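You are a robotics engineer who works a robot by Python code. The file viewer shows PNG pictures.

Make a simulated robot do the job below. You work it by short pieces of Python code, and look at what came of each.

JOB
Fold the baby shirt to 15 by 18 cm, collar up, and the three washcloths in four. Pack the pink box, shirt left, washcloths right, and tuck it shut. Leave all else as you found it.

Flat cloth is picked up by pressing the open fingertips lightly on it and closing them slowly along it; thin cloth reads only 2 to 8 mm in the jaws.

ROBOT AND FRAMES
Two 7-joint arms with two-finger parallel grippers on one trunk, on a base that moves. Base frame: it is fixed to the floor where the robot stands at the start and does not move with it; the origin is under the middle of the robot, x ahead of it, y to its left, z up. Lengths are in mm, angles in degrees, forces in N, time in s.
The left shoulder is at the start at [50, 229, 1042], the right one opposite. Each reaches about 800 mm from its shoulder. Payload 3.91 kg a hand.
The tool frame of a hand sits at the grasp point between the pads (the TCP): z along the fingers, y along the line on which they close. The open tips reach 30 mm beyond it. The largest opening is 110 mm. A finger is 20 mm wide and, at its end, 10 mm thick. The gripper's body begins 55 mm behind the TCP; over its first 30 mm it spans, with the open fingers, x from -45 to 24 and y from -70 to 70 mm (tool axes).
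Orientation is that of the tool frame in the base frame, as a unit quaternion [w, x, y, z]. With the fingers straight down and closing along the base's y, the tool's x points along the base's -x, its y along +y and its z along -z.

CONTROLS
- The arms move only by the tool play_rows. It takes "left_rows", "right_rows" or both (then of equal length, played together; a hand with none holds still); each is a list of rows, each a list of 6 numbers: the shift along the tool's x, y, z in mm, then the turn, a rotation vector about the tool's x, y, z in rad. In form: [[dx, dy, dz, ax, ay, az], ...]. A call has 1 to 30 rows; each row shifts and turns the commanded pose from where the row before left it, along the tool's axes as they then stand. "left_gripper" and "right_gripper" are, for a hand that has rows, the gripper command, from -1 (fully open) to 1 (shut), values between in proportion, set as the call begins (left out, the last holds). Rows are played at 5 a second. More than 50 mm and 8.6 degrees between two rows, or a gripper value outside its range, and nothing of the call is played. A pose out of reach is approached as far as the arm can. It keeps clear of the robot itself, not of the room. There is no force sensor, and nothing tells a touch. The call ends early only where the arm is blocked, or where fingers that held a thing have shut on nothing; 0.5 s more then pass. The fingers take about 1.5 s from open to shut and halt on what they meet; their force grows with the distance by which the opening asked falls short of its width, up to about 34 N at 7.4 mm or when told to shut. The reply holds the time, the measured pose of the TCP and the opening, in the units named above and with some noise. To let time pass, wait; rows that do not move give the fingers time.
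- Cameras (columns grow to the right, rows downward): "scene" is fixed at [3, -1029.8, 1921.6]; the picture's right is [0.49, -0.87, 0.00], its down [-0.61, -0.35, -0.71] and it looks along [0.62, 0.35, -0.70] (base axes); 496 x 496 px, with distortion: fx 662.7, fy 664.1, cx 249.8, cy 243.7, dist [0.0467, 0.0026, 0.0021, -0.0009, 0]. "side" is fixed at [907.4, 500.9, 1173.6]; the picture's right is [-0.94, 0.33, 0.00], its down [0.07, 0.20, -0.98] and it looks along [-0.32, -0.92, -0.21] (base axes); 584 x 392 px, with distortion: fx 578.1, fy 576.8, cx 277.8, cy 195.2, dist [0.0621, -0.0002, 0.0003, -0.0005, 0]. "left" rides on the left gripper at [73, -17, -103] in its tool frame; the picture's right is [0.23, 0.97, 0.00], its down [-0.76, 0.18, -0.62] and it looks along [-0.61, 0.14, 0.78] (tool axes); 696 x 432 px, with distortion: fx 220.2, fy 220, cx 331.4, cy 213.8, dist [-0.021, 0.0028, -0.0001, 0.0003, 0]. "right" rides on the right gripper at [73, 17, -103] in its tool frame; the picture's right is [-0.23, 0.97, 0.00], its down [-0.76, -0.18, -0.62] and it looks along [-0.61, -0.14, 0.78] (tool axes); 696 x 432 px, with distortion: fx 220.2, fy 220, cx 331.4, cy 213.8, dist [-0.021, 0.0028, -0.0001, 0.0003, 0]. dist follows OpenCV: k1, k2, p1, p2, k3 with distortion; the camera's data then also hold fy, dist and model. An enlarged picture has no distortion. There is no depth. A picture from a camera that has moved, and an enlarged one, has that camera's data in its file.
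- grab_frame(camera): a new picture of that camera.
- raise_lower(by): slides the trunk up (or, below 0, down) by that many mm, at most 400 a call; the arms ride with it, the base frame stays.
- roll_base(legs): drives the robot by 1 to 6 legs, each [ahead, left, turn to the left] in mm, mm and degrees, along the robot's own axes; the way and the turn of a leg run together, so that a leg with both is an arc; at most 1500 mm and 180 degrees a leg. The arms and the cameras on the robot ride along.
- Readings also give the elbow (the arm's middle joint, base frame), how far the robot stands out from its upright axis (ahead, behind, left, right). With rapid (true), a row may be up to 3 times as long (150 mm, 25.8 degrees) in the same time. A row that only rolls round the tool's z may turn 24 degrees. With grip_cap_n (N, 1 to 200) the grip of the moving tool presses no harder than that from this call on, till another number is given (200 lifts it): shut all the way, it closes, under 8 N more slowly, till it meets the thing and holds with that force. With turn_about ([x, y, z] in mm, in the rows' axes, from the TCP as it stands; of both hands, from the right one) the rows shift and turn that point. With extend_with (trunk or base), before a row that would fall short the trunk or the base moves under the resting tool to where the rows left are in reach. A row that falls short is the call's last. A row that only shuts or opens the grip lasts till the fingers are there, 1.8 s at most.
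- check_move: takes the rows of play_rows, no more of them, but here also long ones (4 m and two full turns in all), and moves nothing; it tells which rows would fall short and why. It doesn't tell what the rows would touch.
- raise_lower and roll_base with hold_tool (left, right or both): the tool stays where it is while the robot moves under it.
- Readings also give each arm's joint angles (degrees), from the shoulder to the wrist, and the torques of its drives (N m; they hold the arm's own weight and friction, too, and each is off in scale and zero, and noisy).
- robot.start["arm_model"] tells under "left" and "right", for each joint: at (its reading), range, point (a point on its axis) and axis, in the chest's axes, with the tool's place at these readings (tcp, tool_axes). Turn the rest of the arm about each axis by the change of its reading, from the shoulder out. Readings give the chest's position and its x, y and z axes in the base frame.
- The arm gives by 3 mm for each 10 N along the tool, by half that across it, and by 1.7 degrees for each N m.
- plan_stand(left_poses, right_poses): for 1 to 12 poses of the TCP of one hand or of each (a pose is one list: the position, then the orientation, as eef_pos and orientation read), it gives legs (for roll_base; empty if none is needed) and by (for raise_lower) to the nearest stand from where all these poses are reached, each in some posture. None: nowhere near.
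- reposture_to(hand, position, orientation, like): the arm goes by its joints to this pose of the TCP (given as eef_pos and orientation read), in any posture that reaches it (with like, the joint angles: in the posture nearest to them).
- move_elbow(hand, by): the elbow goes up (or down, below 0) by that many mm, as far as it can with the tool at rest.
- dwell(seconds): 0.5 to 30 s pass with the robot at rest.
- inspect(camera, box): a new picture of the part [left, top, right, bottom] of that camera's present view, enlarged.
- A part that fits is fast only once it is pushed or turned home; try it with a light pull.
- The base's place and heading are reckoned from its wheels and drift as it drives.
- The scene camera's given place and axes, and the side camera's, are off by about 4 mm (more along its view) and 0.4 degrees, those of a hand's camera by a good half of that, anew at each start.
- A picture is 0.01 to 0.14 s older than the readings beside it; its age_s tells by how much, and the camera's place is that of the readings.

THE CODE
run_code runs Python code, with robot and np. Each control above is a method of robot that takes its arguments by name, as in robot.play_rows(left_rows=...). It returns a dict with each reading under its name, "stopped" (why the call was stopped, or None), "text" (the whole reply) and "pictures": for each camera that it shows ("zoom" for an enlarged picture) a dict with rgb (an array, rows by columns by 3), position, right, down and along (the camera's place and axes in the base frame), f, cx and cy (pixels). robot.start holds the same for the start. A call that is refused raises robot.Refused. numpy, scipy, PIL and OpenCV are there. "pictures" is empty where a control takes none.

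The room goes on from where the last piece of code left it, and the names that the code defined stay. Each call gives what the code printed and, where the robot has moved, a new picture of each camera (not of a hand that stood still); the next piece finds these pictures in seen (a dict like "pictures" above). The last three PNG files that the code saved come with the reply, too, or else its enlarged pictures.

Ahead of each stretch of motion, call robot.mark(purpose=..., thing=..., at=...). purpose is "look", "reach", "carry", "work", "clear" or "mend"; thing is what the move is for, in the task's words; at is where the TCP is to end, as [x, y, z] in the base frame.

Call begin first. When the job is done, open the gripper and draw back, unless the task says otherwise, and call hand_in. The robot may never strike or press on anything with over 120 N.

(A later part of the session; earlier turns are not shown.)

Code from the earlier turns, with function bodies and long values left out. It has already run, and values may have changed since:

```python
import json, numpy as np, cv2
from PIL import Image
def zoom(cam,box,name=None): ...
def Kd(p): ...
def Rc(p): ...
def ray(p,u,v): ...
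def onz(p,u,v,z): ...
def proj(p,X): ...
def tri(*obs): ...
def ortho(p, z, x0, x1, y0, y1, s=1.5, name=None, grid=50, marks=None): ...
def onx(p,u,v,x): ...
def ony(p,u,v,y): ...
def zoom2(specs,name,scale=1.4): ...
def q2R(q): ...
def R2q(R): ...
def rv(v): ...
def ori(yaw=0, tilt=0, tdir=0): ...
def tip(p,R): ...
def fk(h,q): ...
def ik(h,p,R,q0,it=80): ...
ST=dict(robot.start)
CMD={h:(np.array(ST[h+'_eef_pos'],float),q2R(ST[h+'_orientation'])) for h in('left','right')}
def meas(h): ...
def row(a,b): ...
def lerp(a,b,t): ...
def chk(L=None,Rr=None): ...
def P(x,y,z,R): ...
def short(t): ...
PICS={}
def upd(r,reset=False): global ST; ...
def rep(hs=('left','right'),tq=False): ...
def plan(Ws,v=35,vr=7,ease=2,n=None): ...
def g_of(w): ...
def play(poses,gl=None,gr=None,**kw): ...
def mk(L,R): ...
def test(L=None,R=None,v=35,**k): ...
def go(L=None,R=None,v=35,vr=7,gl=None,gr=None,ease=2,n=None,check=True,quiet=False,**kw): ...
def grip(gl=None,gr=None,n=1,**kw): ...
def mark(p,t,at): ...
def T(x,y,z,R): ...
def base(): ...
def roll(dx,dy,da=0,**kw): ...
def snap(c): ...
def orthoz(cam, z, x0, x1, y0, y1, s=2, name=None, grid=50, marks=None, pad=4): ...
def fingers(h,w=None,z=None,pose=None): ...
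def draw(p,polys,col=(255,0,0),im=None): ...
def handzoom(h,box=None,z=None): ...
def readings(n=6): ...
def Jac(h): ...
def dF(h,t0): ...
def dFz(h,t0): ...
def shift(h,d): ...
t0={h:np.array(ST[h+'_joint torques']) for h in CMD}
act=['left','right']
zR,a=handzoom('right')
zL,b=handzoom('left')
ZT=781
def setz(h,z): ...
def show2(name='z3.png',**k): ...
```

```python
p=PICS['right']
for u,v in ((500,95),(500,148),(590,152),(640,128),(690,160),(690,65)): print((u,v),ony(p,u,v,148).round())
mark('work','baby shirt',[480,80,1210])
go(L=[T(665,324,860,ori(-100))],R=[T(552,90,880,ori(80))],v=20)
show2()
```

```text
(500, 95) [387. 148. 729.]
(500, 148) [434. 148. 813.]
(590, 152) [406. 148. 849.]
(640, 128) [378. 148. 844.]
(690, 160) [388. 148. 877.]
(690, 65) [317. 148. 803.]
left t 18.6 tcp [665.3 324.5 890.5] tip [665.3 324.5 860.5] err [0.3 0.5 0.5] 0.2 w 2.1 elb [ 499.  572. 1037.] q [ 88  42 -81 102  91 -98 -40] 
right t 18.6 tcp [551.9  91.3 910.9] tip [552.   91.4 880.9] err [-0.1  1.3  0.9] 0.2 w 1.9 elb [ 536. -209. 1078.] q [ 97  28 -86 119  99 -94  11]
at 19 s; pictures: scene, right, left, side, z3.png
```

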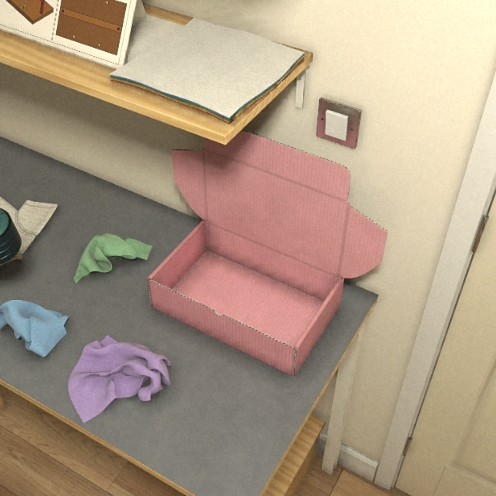

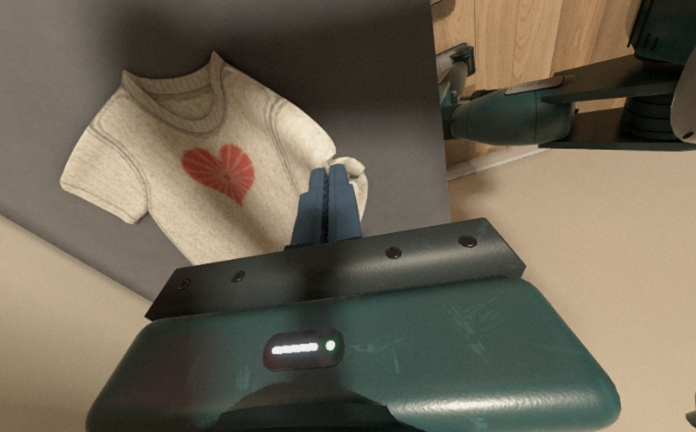

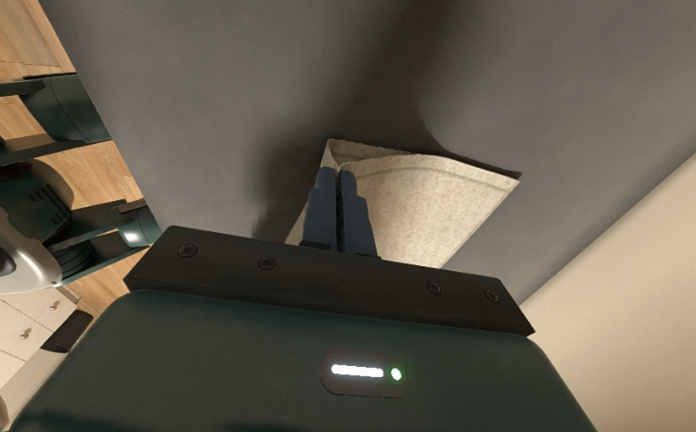

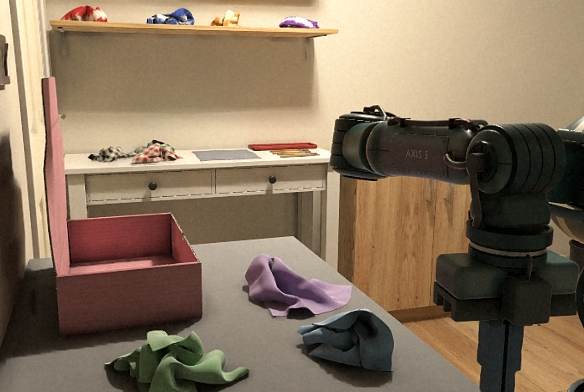

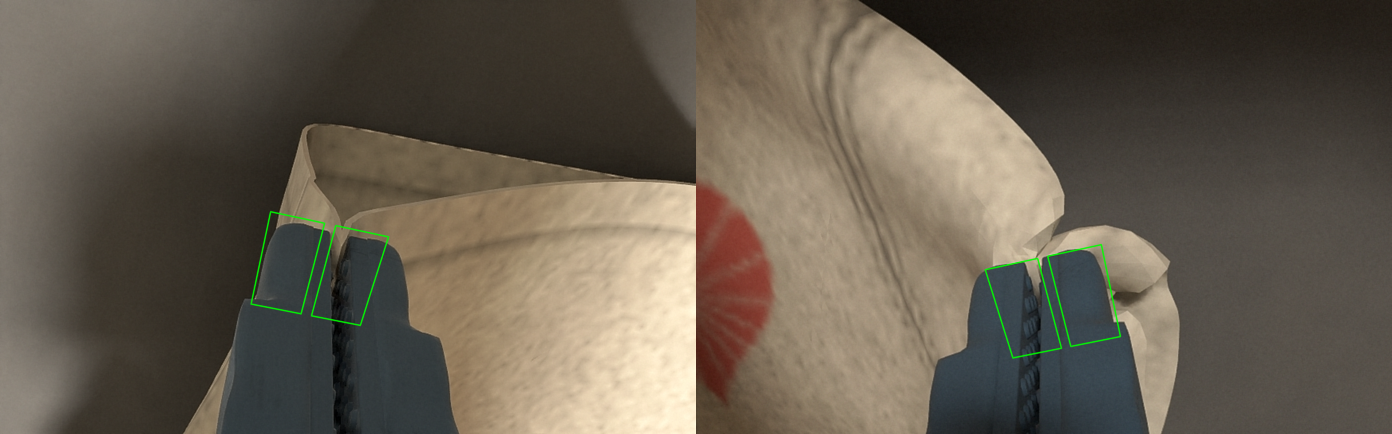

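```python
p=seen['right']
for u,v in ((445,100),(445,135),(500,116),(570,120),(660,110)): print((u,v),ony(p,u,v,148).round())
go(L=[T(590,324,1000,ori(-95)),T(490,326,1115,ori(-90))],R=[T(540,80,1040,ori(85)),T(490,78,1172,ori(90))],v=30)
```

```text
(445, 100) [401. 148. 668.]
(445, 135) [440. 148. 769.]
(500, 116) [386. 148. 773.]
(570, 120) [359. 148. 823.]
(660, 110) [322. 148. 849.]
left t 22.1 tcp [ 489.5  326.1 1145. ] tip [ 489.5  326.1 1115. ] err [-0.5  0.1  0. ] 0.1 w 2.1 elb [ 415.  588. 1207.] q [ 136   46  -83  111  137 -112  -13] 
right t 22.1 tcp [ 490.1   77.6 1203.1] tip [ 490.    77.6 1173.1] err [ 0.1 -0.4  1.1] 0.3 w 1.9 elb [ 451. -189. 1259.] q [ 137   24  -78   93  139 -114   -6]
at 22 s; pictures: scene, right, left, side
```

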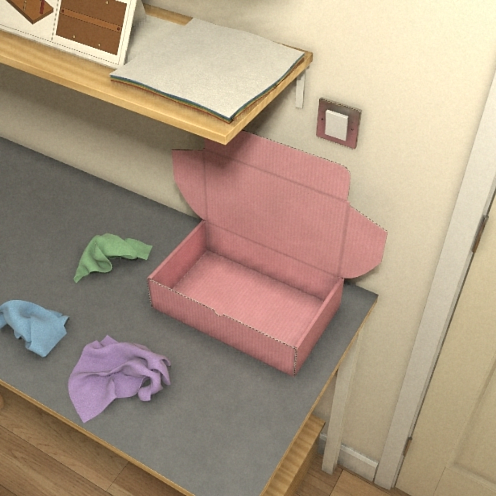

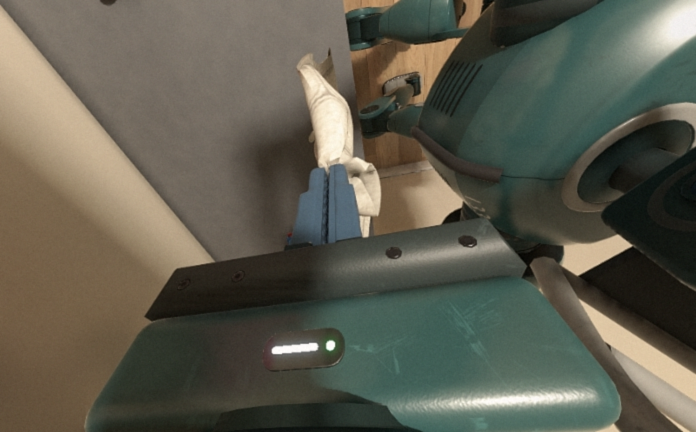

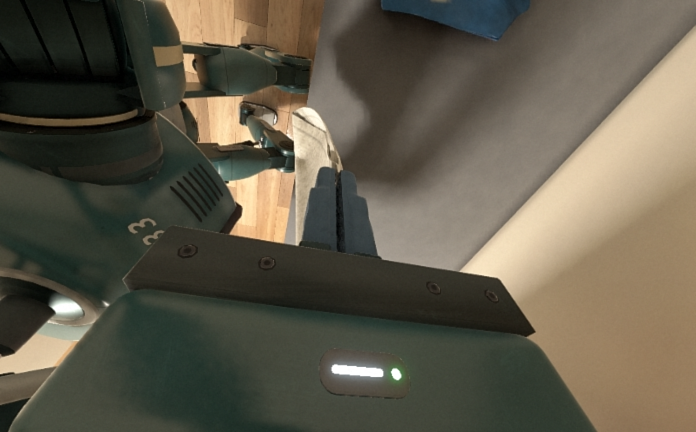

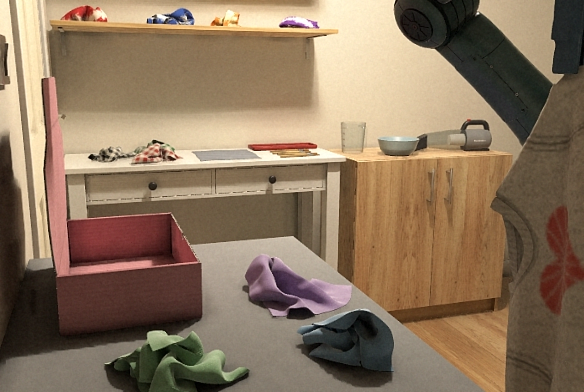

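```python
a=zoom('right',[260,30,400,190]);b=zoom('left',[250,85,390,200]);c=zoom('side',[440,150,584,392])
Image.fromarray(np.hstack([b['rgb'],a['rgb']])).save('z1.png');Image.fromarray(c['rgb']).save('z2.png')
print(ST['chest position'])
print(onx(seen['side'],492,207,490),onx(seen['side'],510,300,490),onx(seen['side'],508,390,490))
```

```text
[206.7, 149.1, 1042.2]
[ 490.            3.14897176 1032.15144219] [490.          40.35676727 940.82335172] [490.          47.30219876 842.52116473]
at 24 s; pictures: z1.png, z2.png
```

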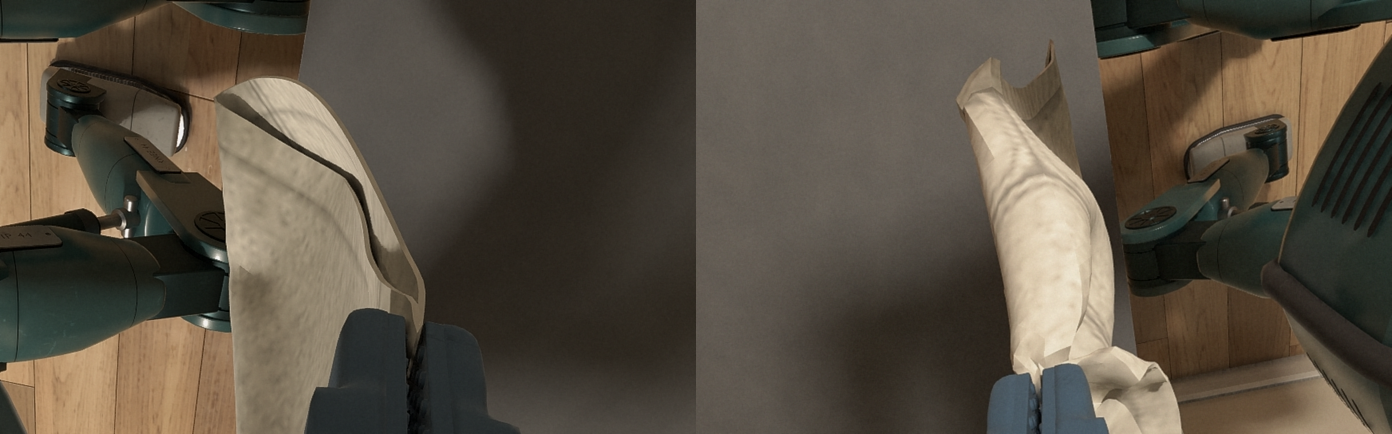

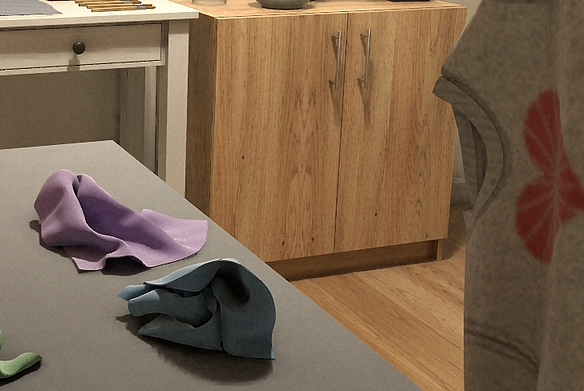

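```python
def trunk(by,**kw):
    r=upd(robot.raise_lower(by=float(by),**kw),reset=True); print('chest',ST['chest position']); return r
mark('work','baby shirt',[790,78,900])
trunk(35)
rep()
YL,YR=324,76
xs=[(450,1200),(462,1170),(530,1102),(635,1000),(735,905),(790,868)]
dz=[55,55,55,55,52,42];dx=[0,0,0,0,-6,-25]
Lw=[T(x+a,YL,z-d,ori(-90)) for (x,z),d,a in zip(xs,dz,dx)]
Rw=[T(x,YR,z,ori(90)) for x,z in xs]
print(test(Lw,Rw))
```

```text
chest [206.5, 149.0, 1077.4]
left t 25.5 tcp [ 490.   326.  1179.4] tip [ 490.   326.  1149.4] err [0. 0. 0.] 0.0 w 2.1 elb [ 415.  588. 1243.] q [ 136   46  -83  111  137 -112  -13] 
right t 25.5 tcp [ 490.6   78.1 1237. ] tip [ 490.5   78.2 1207. ] err [0. 0. 0.] 0.0 w 1.9 elb [ 451. -189. 1294.] q [ 137   24  -78   93  139 -113   -6] 
every row is in reach
at 26 s; pictures: scene, right, left, side
```

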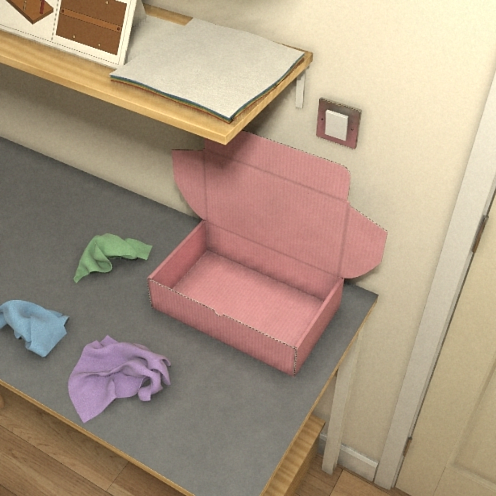

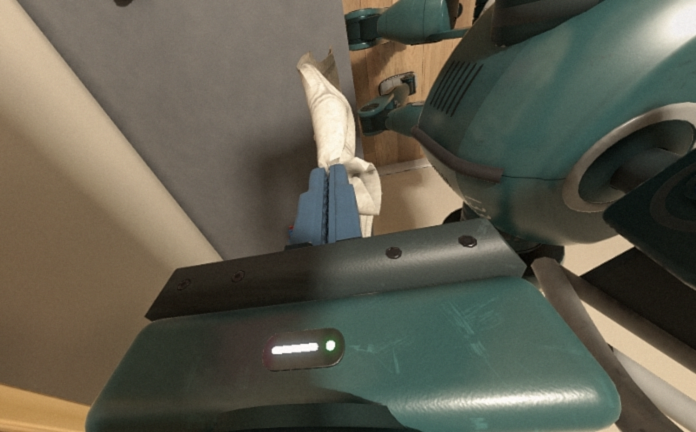

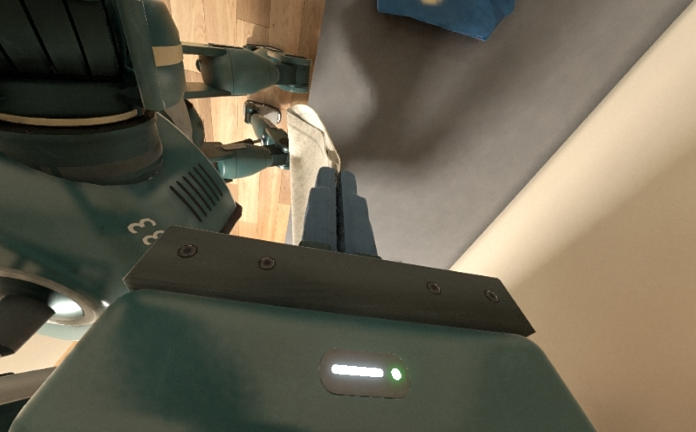

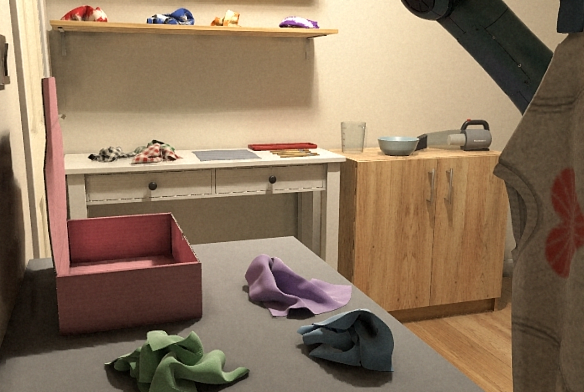

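```python
go(Lw[:4],Rw[:4],v=22)
```

```text
left t 29.7 tcp [635.6 325.1 975.2] tip [635.6 325.2 945.2] err [0.6 1.1 0.2] 0.4 w 2.1 elb [ 479.  581. 1153.] q [110  44 -98 108 105 -92 -27] 
right t 29.7 tcp [ 635.6   76.  1030.4] tip [ 635.6   76.  1000.4] err [0.6 0.  0.4] 0.3 w 1.9 elb [ 521. -199. 1188.] q [113  26 -93  97 111 -95 -19]
at 30 s; pictures: scene, right, left, side
```

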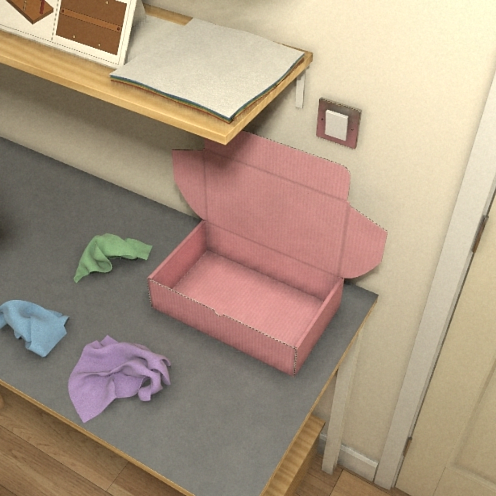

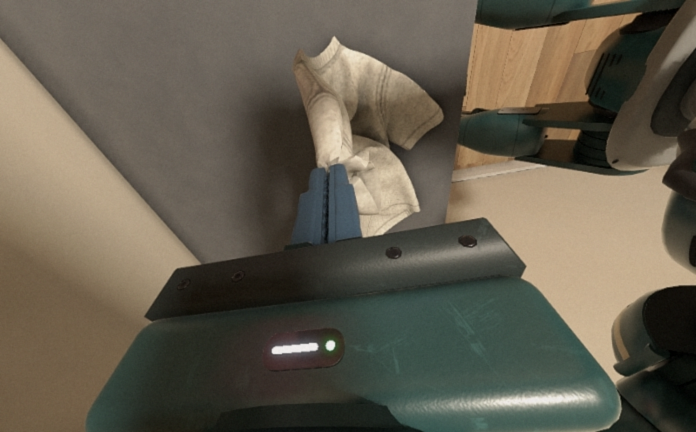

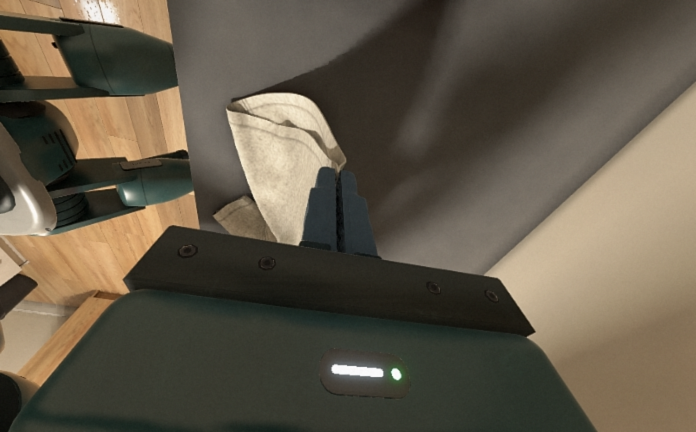

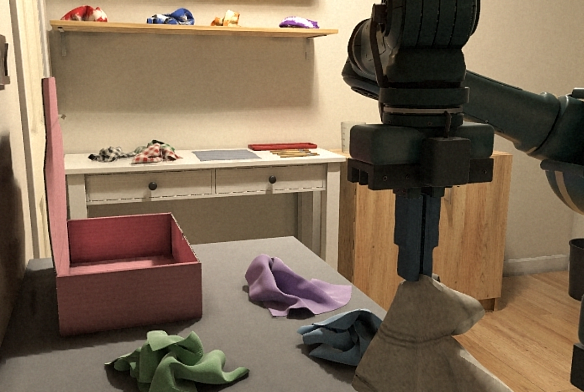

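```python
go(Lw[4:],Rw[4:],v=20)
zl=orthoz('left',ZT+5,430,850,-80,420,2,'o1.png')
zr=orthoz('right',ZT+5,430,850,-80,420,2,'o2.png')
```

```text
left t 33.0 tcp [765.  325.4 856.2] tip [765.  325.4 826.2] err [0.  1.4 0.2] 0.2 w 2.1 elb [ 536.  514. 1096.] q [  95   30 -104   74   98  -80  -47] 
right t 33.0 tcp [790.7  77.  898.6] tip [790.9  77.  868.6] err [0.7 1.  0.6] 0.5 w 1.9 elb [ 563. -120. 1107.] q [  96   11 -100   57  100  -86  -46]
at 33 s; pictures: scene, right, left, side, o1.png, o2.png
```

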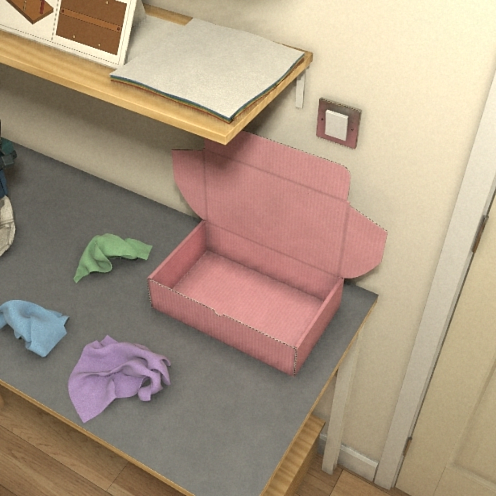

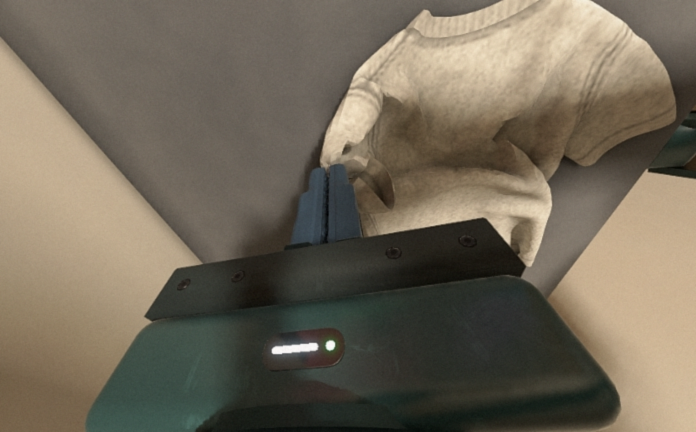

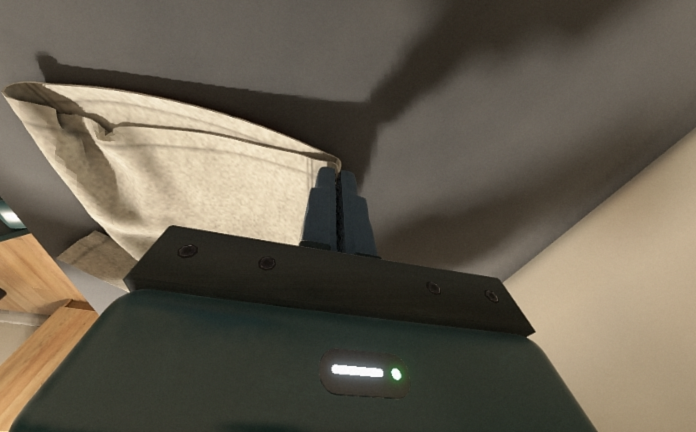

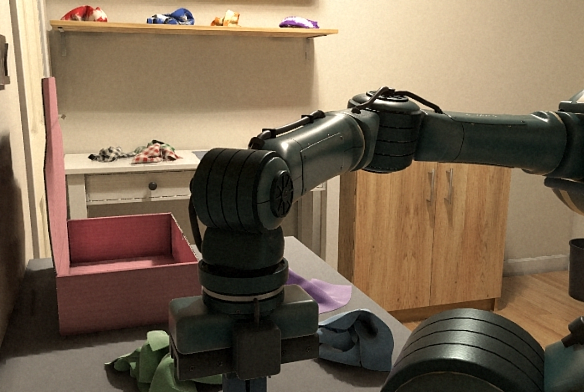

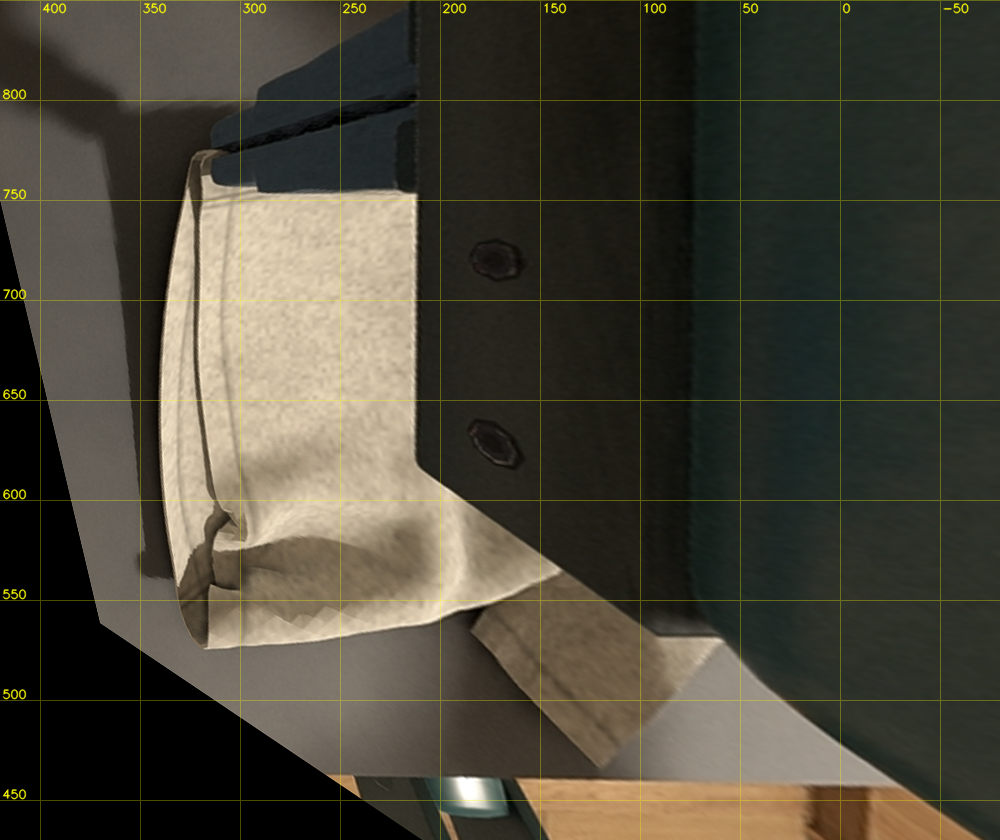

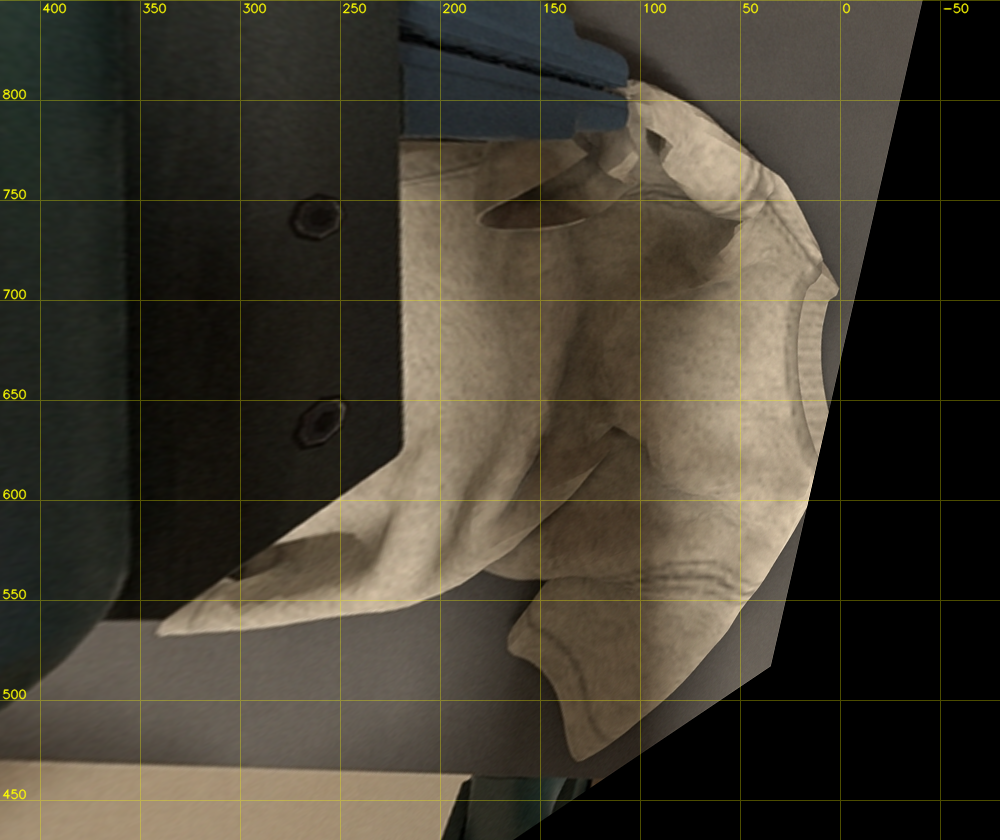

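```python
a=zoom('right',[310,0,696,280]);b=zoom('left',[0,60,370,300])
Image.fromarray(cv2.resize(a['rgb'],None,fx=1.8,fy=1.8,interpolation=cv2.INTER_CUBIC)).save('z1.png');Image.fromarray(cv2.resize(b['rgb'],None,fx=1.8,fy=1.8,interpolation=cv2.INTER_CUBIC)).save('z2.png')
L_=seen['left'];R_=seen['right']
print('near hem corner',tri((L_,4,92),(R_,530,266)))
print('sleeve tip',tri((L_,57,261),(R_,676,120)))
print('sleeve low',tri((L_,97,231),(R_,583,165)))
```

```text
near hem corner (array([543.7, 324.9, 797. ]), [1.3, 1.3])
sleeve tip (array([477.6, 126.7, 793.7]), [0.7, 0.7])
sleeve low (array([524.1, 170.9, 776.8]), [0.4, 0.4])
at 33 s; pictures: z1.png, z2.png
```

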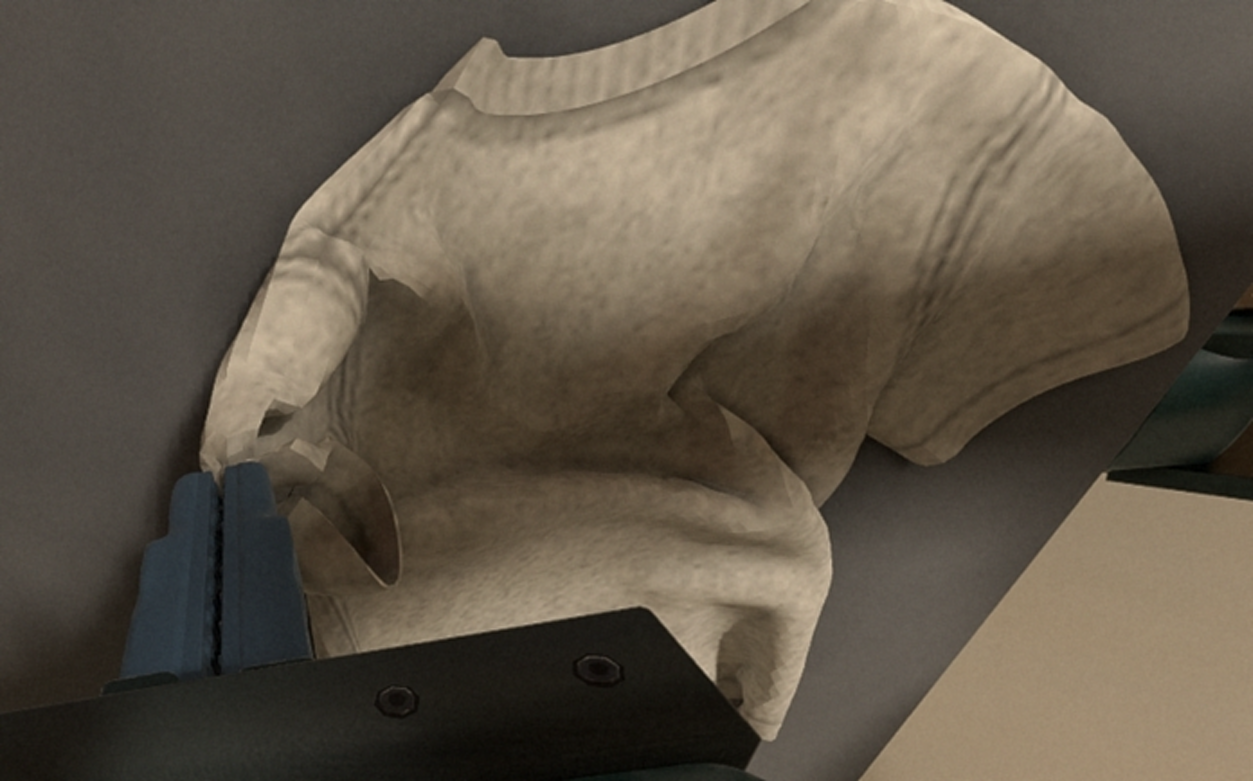

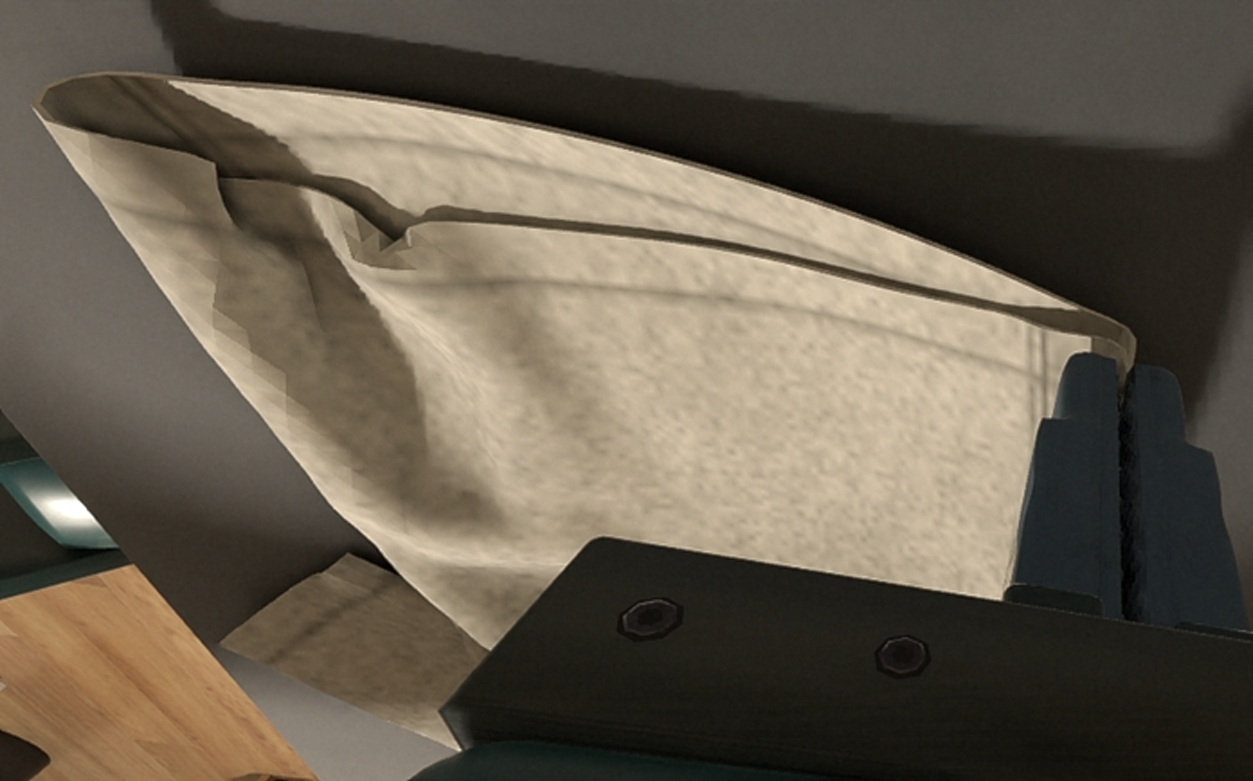

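```python
mark('work','baby shirt',[658,90,838])
go(L=[T(765,338,832,ori(-90)),T(748,342,838,ori(-90)),T(726,344,826,ori(-90)),T(709,345,800,ori(-90))],
   R=[T(785,80,878,ori(90)),T(750,84,888,ori(90)),T(700,88,866,ori(90)),T(660,90,810,ori(90))],v=14)
a=zoom('right',[150,0,600,280]);b=zoom('left',[60,60,470,300])
Image.fromarray(cv2.resize(a['rgb'],None,fx=1.5,fy=1.5,interpolation=cv2.INTER_CUBIC)).save('z1.png');Image.fromarray(cv2.resize(b['rgb'],None,fx=1.5,fy=1.5,interpolation=cv2.INTER_CUBIC)).save('z2.png')
```

```text
left t 36.8 tcp [709.2 346.1 829.9] tip [709.2 346.1 799.9] err [ 0.2  1.1 -0.1] 0.2 w 2.1 elb [ 508.  560. 1088.] q [  94   40 -106   91   93  -76  -39] 
right t 36.8 tcp [659.9  89.7 841.1] tip [660.1  89.6 811.1] err [-0.1 -0.3  1.1] 0.5 w 1.9 elb [ 549. -181. 1102.] q [  96   22 -106   96   94  -76  -18]
at 38 s; pictures: scene, right, left, side, z1.png, z2.png
```

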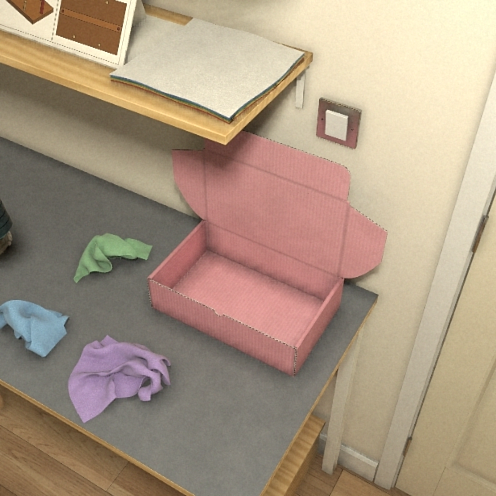

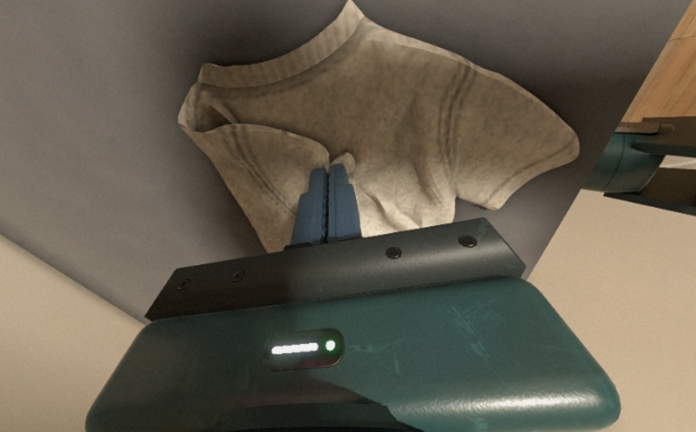

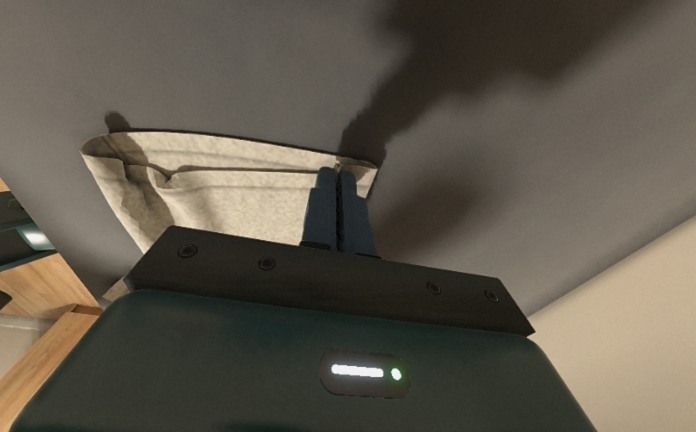

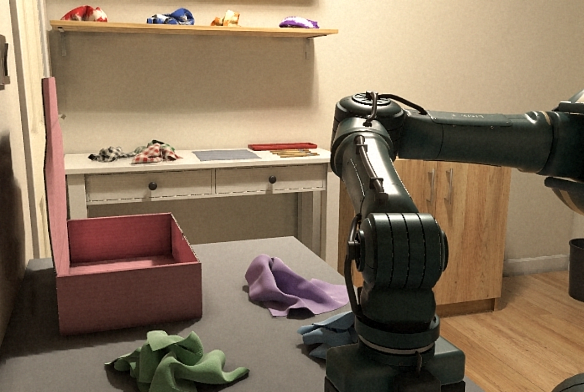

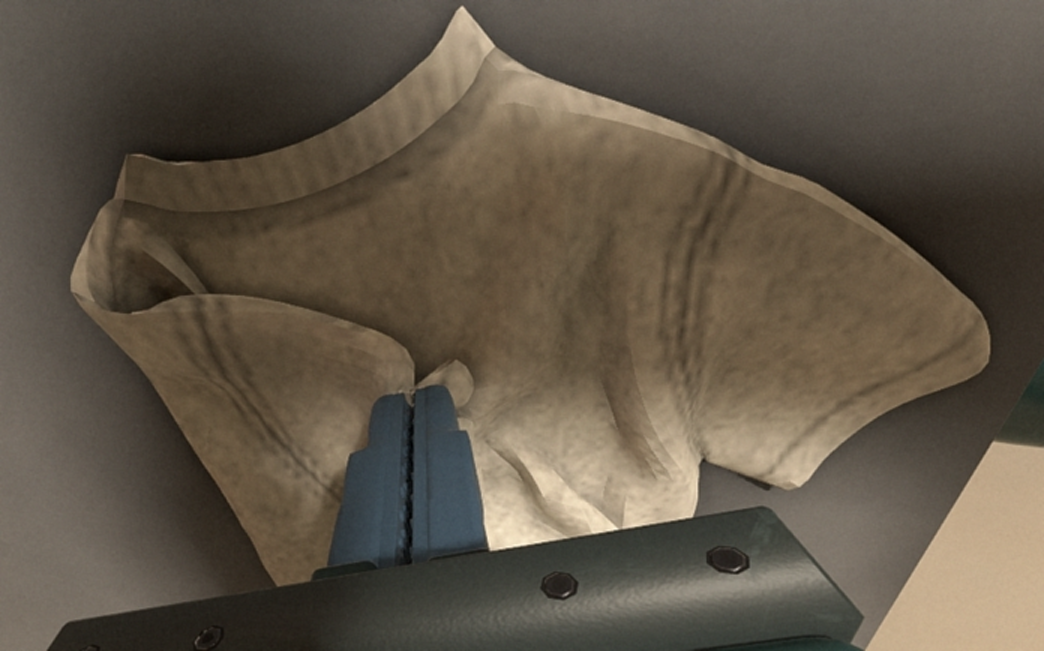

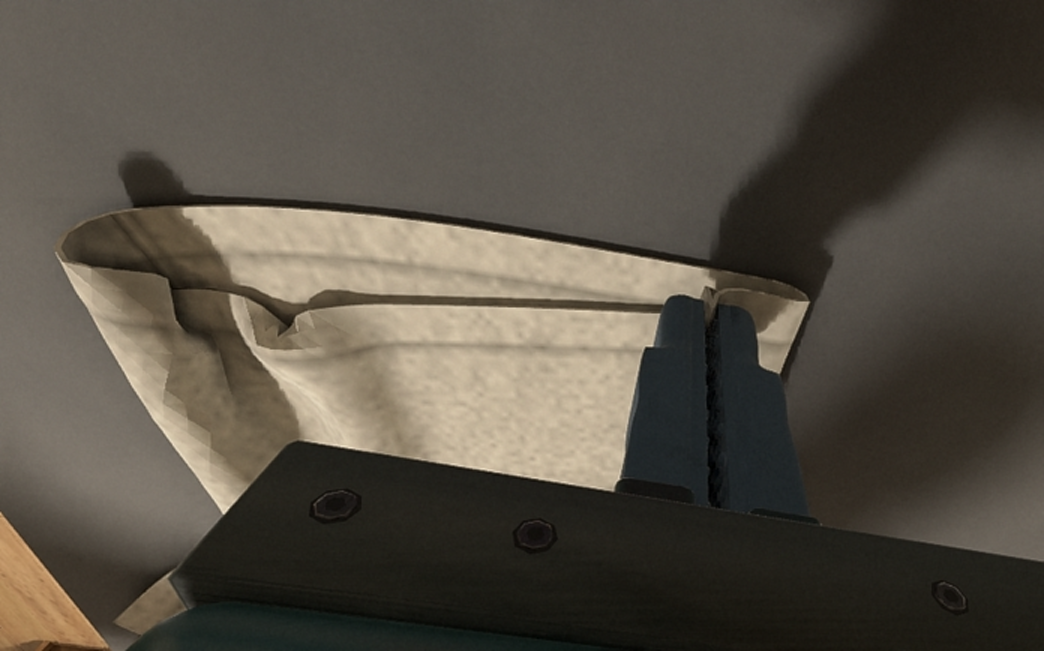

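```python
zl=orthoz('left',ZT+10,430,850,-80,420,2,'o1.png')
zr=orthoz('right',ZT+10,430,850,-80,420,2,'o2.png')
```

```text
at 38 s; pictures: o1.png, o2.png
```

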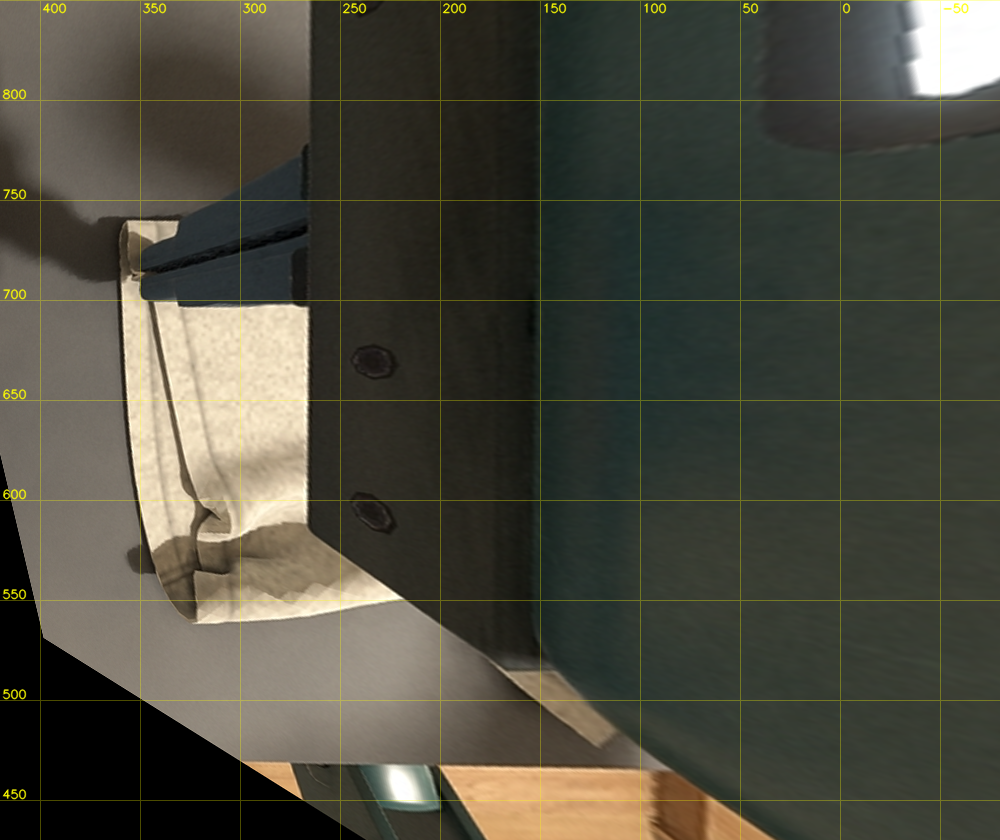

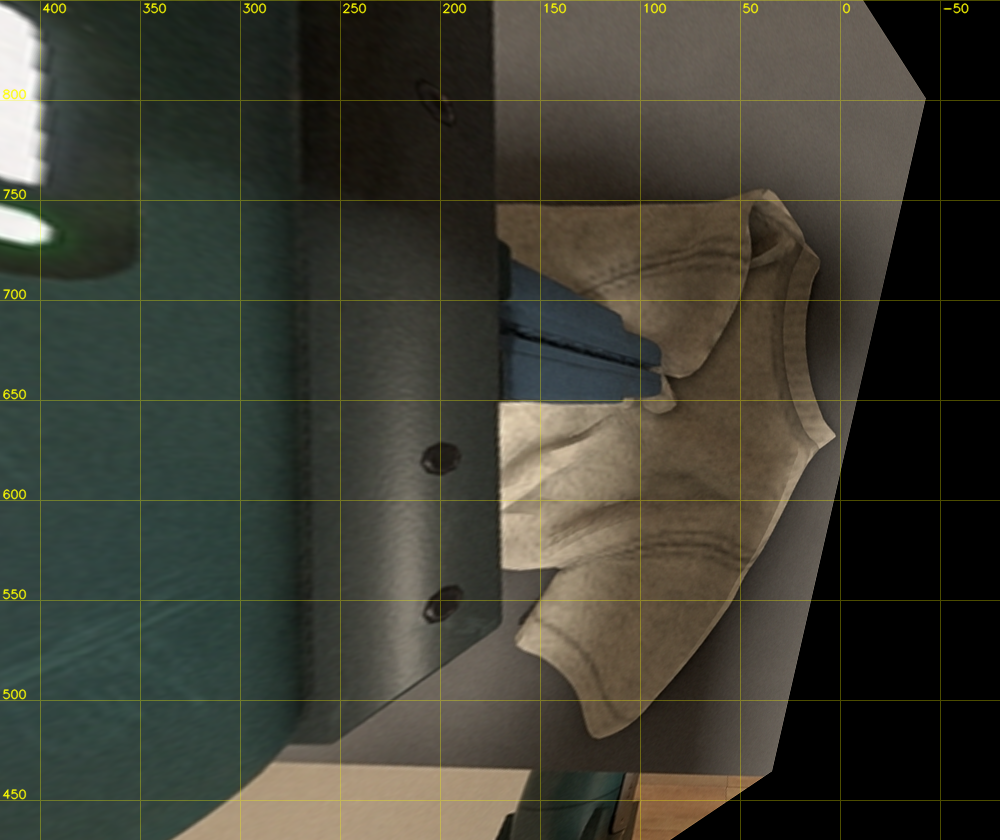

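```python
HIST=[]
def keep(tag):
    d={c:snap(c) for c in('left','right')};HIST.append((tag,base().copy(),d));return d
keep('fold1')
go(L=[T(706,345,785,ori(-90))],R=[T(660,90,788,ori(90))],v=8)
mark('clear','baby shirt',[600,90,980])
grip(22,22)
go(L=[T(706,345,815,ori(-90)),T(650,335,930,ori(-90))],R=[T(660,90,820,ori(90)),T(610,70,950,ori(90))],v=[14,35],gl=34,gr=34)
d=keep('after fold1')
zl=orthoz('left',ZT+10,430,850,-80,420,2,'o1.png')
zr=orthoz('right',ZT+10,430,850,-80,420,2,'o2.png')
```

```text
left t 38.9 tcp [706.3 346.3 815.4] tip [706.3 346.3 785.4] err [0.3 1.3 0.4] 0.2 w 2.1 elb [ 509.  560. 1081.] q [  92   40 -106   91   92  -75  -39] 
right t 38.9 tcp [659.8  90.  819.4] tip [660.   89.9 789.4] err [-0.2  0.   1.4] 0.5 w 1.9 elb [ 551. -178. 1090.] q [  94   22 -107   95   92  -74  -18] 
left t 42.1 tcp [650.2 336.  960.2] tip [650.2 335.9 930.2] err [0.2 1.  0.2] 0.3 w 34.1 elb [ 479.  584. 1146.] q [108  45 -99 105 103 -90 -31] 
right t 42.1 tcp [609.5  69.5 980.8] tip [609.6  69.5 950.8] err [-0.5 -0.5  0.8] 0.4 w 33.8 elb [ 519. -218. 1168.] q [110  30 -95 107 107 -89 -14]
at 42 s; pictures: scene, right, left, side, o1.png, o2.png
```

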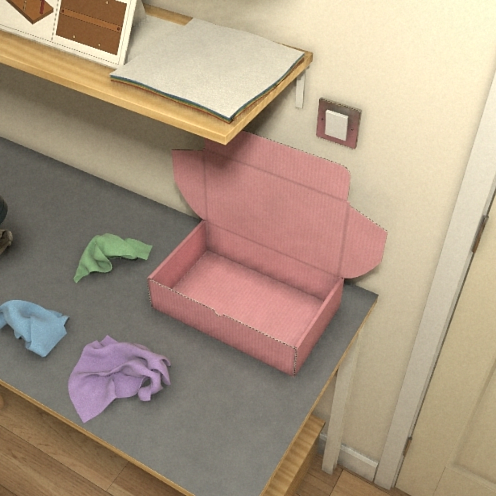

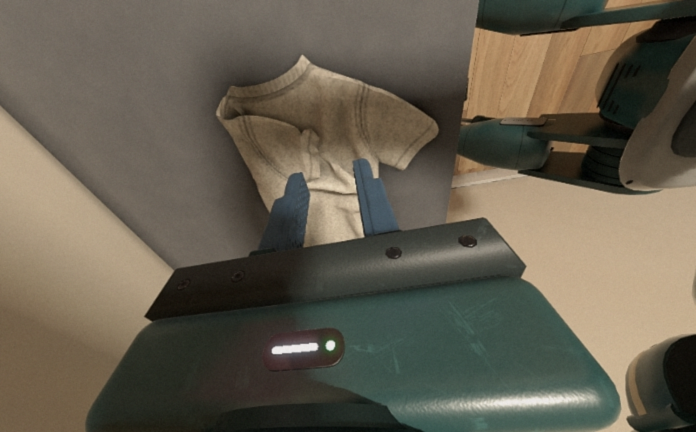

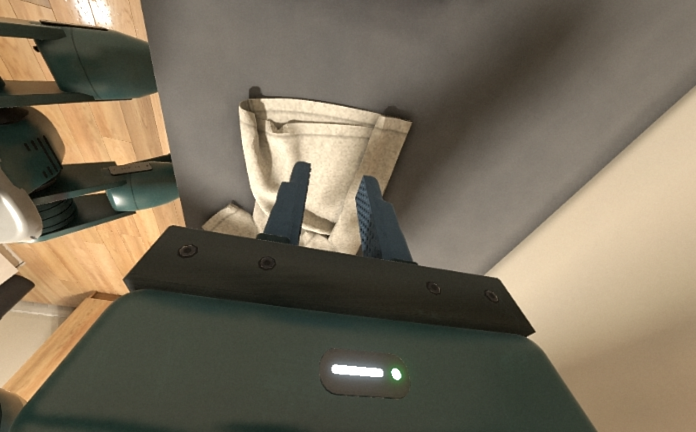

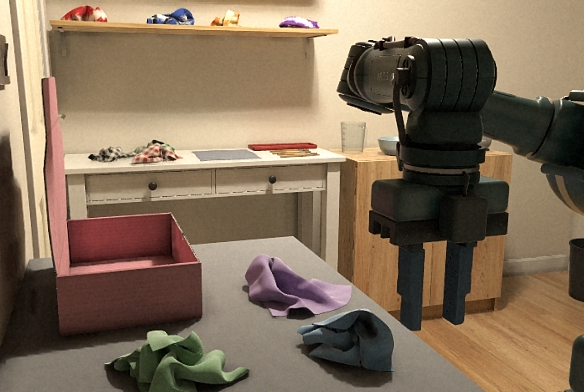

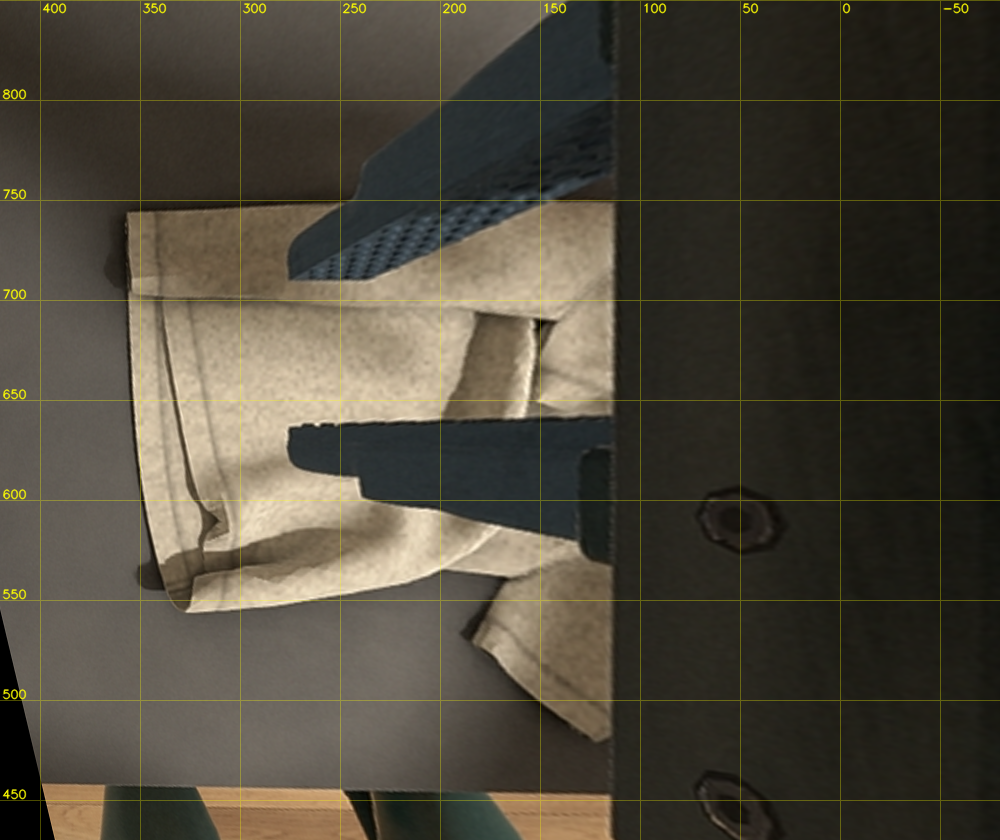

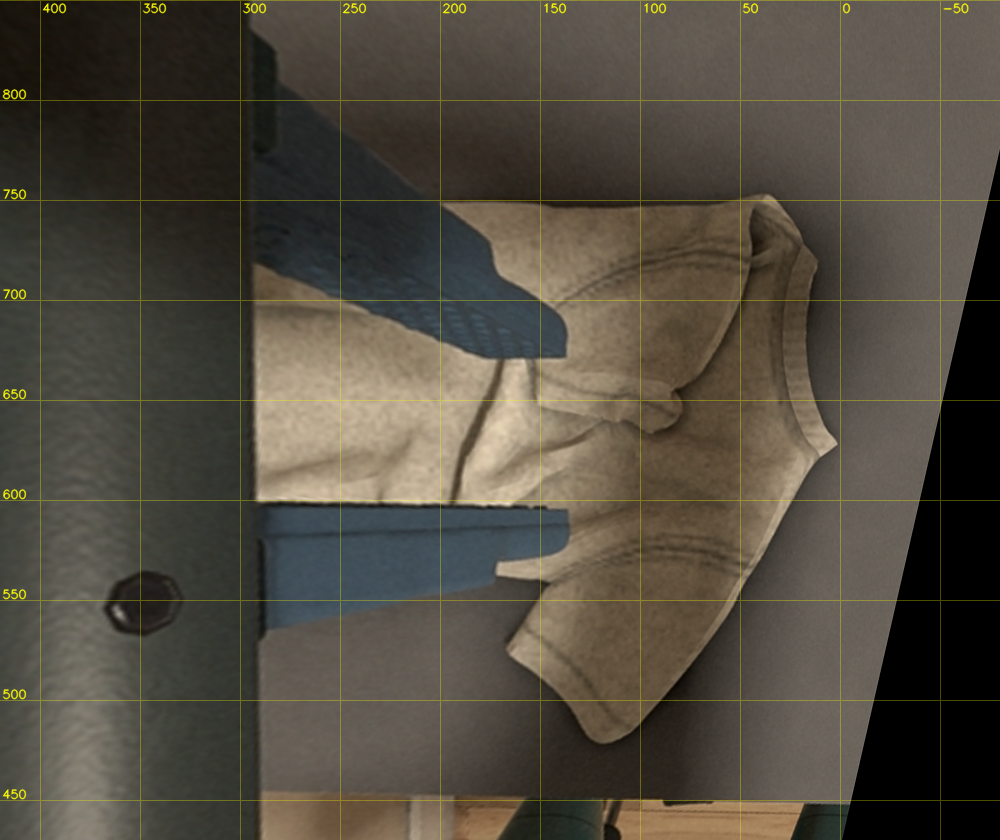

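```python
def big(p,name,f=1.6): Image.fromarray(cv2.resize(p['rgb'],None,fx=f,fy=f,interpolation=cv2.INTER_CUBIC)).save(name)
a=zoom('left',[190,75,430,260]);b=zoom('right',[205,45,455,250]);c=zoom('left',[220,80,320,170])
big(a,'z1.png');big(b,'z2.png');big(c,'z3.png',1.3)
L0=HIST[0][2]['left'];R0_=HIST[0][2]['right'];L1=HIST[1][2]['left'];R1=HIST[1][2]['right']
print('hem near loop top',tri((L0,80,151),(L1,238,107)))
print('sleeve tip',tri((R0_,579,143),(R1,439,127)))
print('sleeve low',tri((R0_,498,208),(R1,405,171)))
print('neck near',tri((R0_,350,1),(R1,303,54)))
print('neck far',tri((R0_,204,64),(R1,231,86)))
print('shadow of loop',tri((L0,112,113),(L1,254,86)))
```

```text
hem near loop top (array([545.2, 327.5, 797.1]), [0.1, 0.1])
sleeve tip (array([473.6, 117.8, 780.9]), [0.5, 0.5])
sleeve low (array([518.3, 175.6, 777.7]), [1.8, 1.8])
neck near (array([629.8,   1.3, 767.1]), [0.3, 0.3])
neck far (array([713.6,  10.8, 802.1]), [0.1, 0.1])
shadow of loop (array([556.5, 348.3, 776. ]), [0.3, 0.3])
at 42 s; pictures: z1.png, z2.png, z3.png
```

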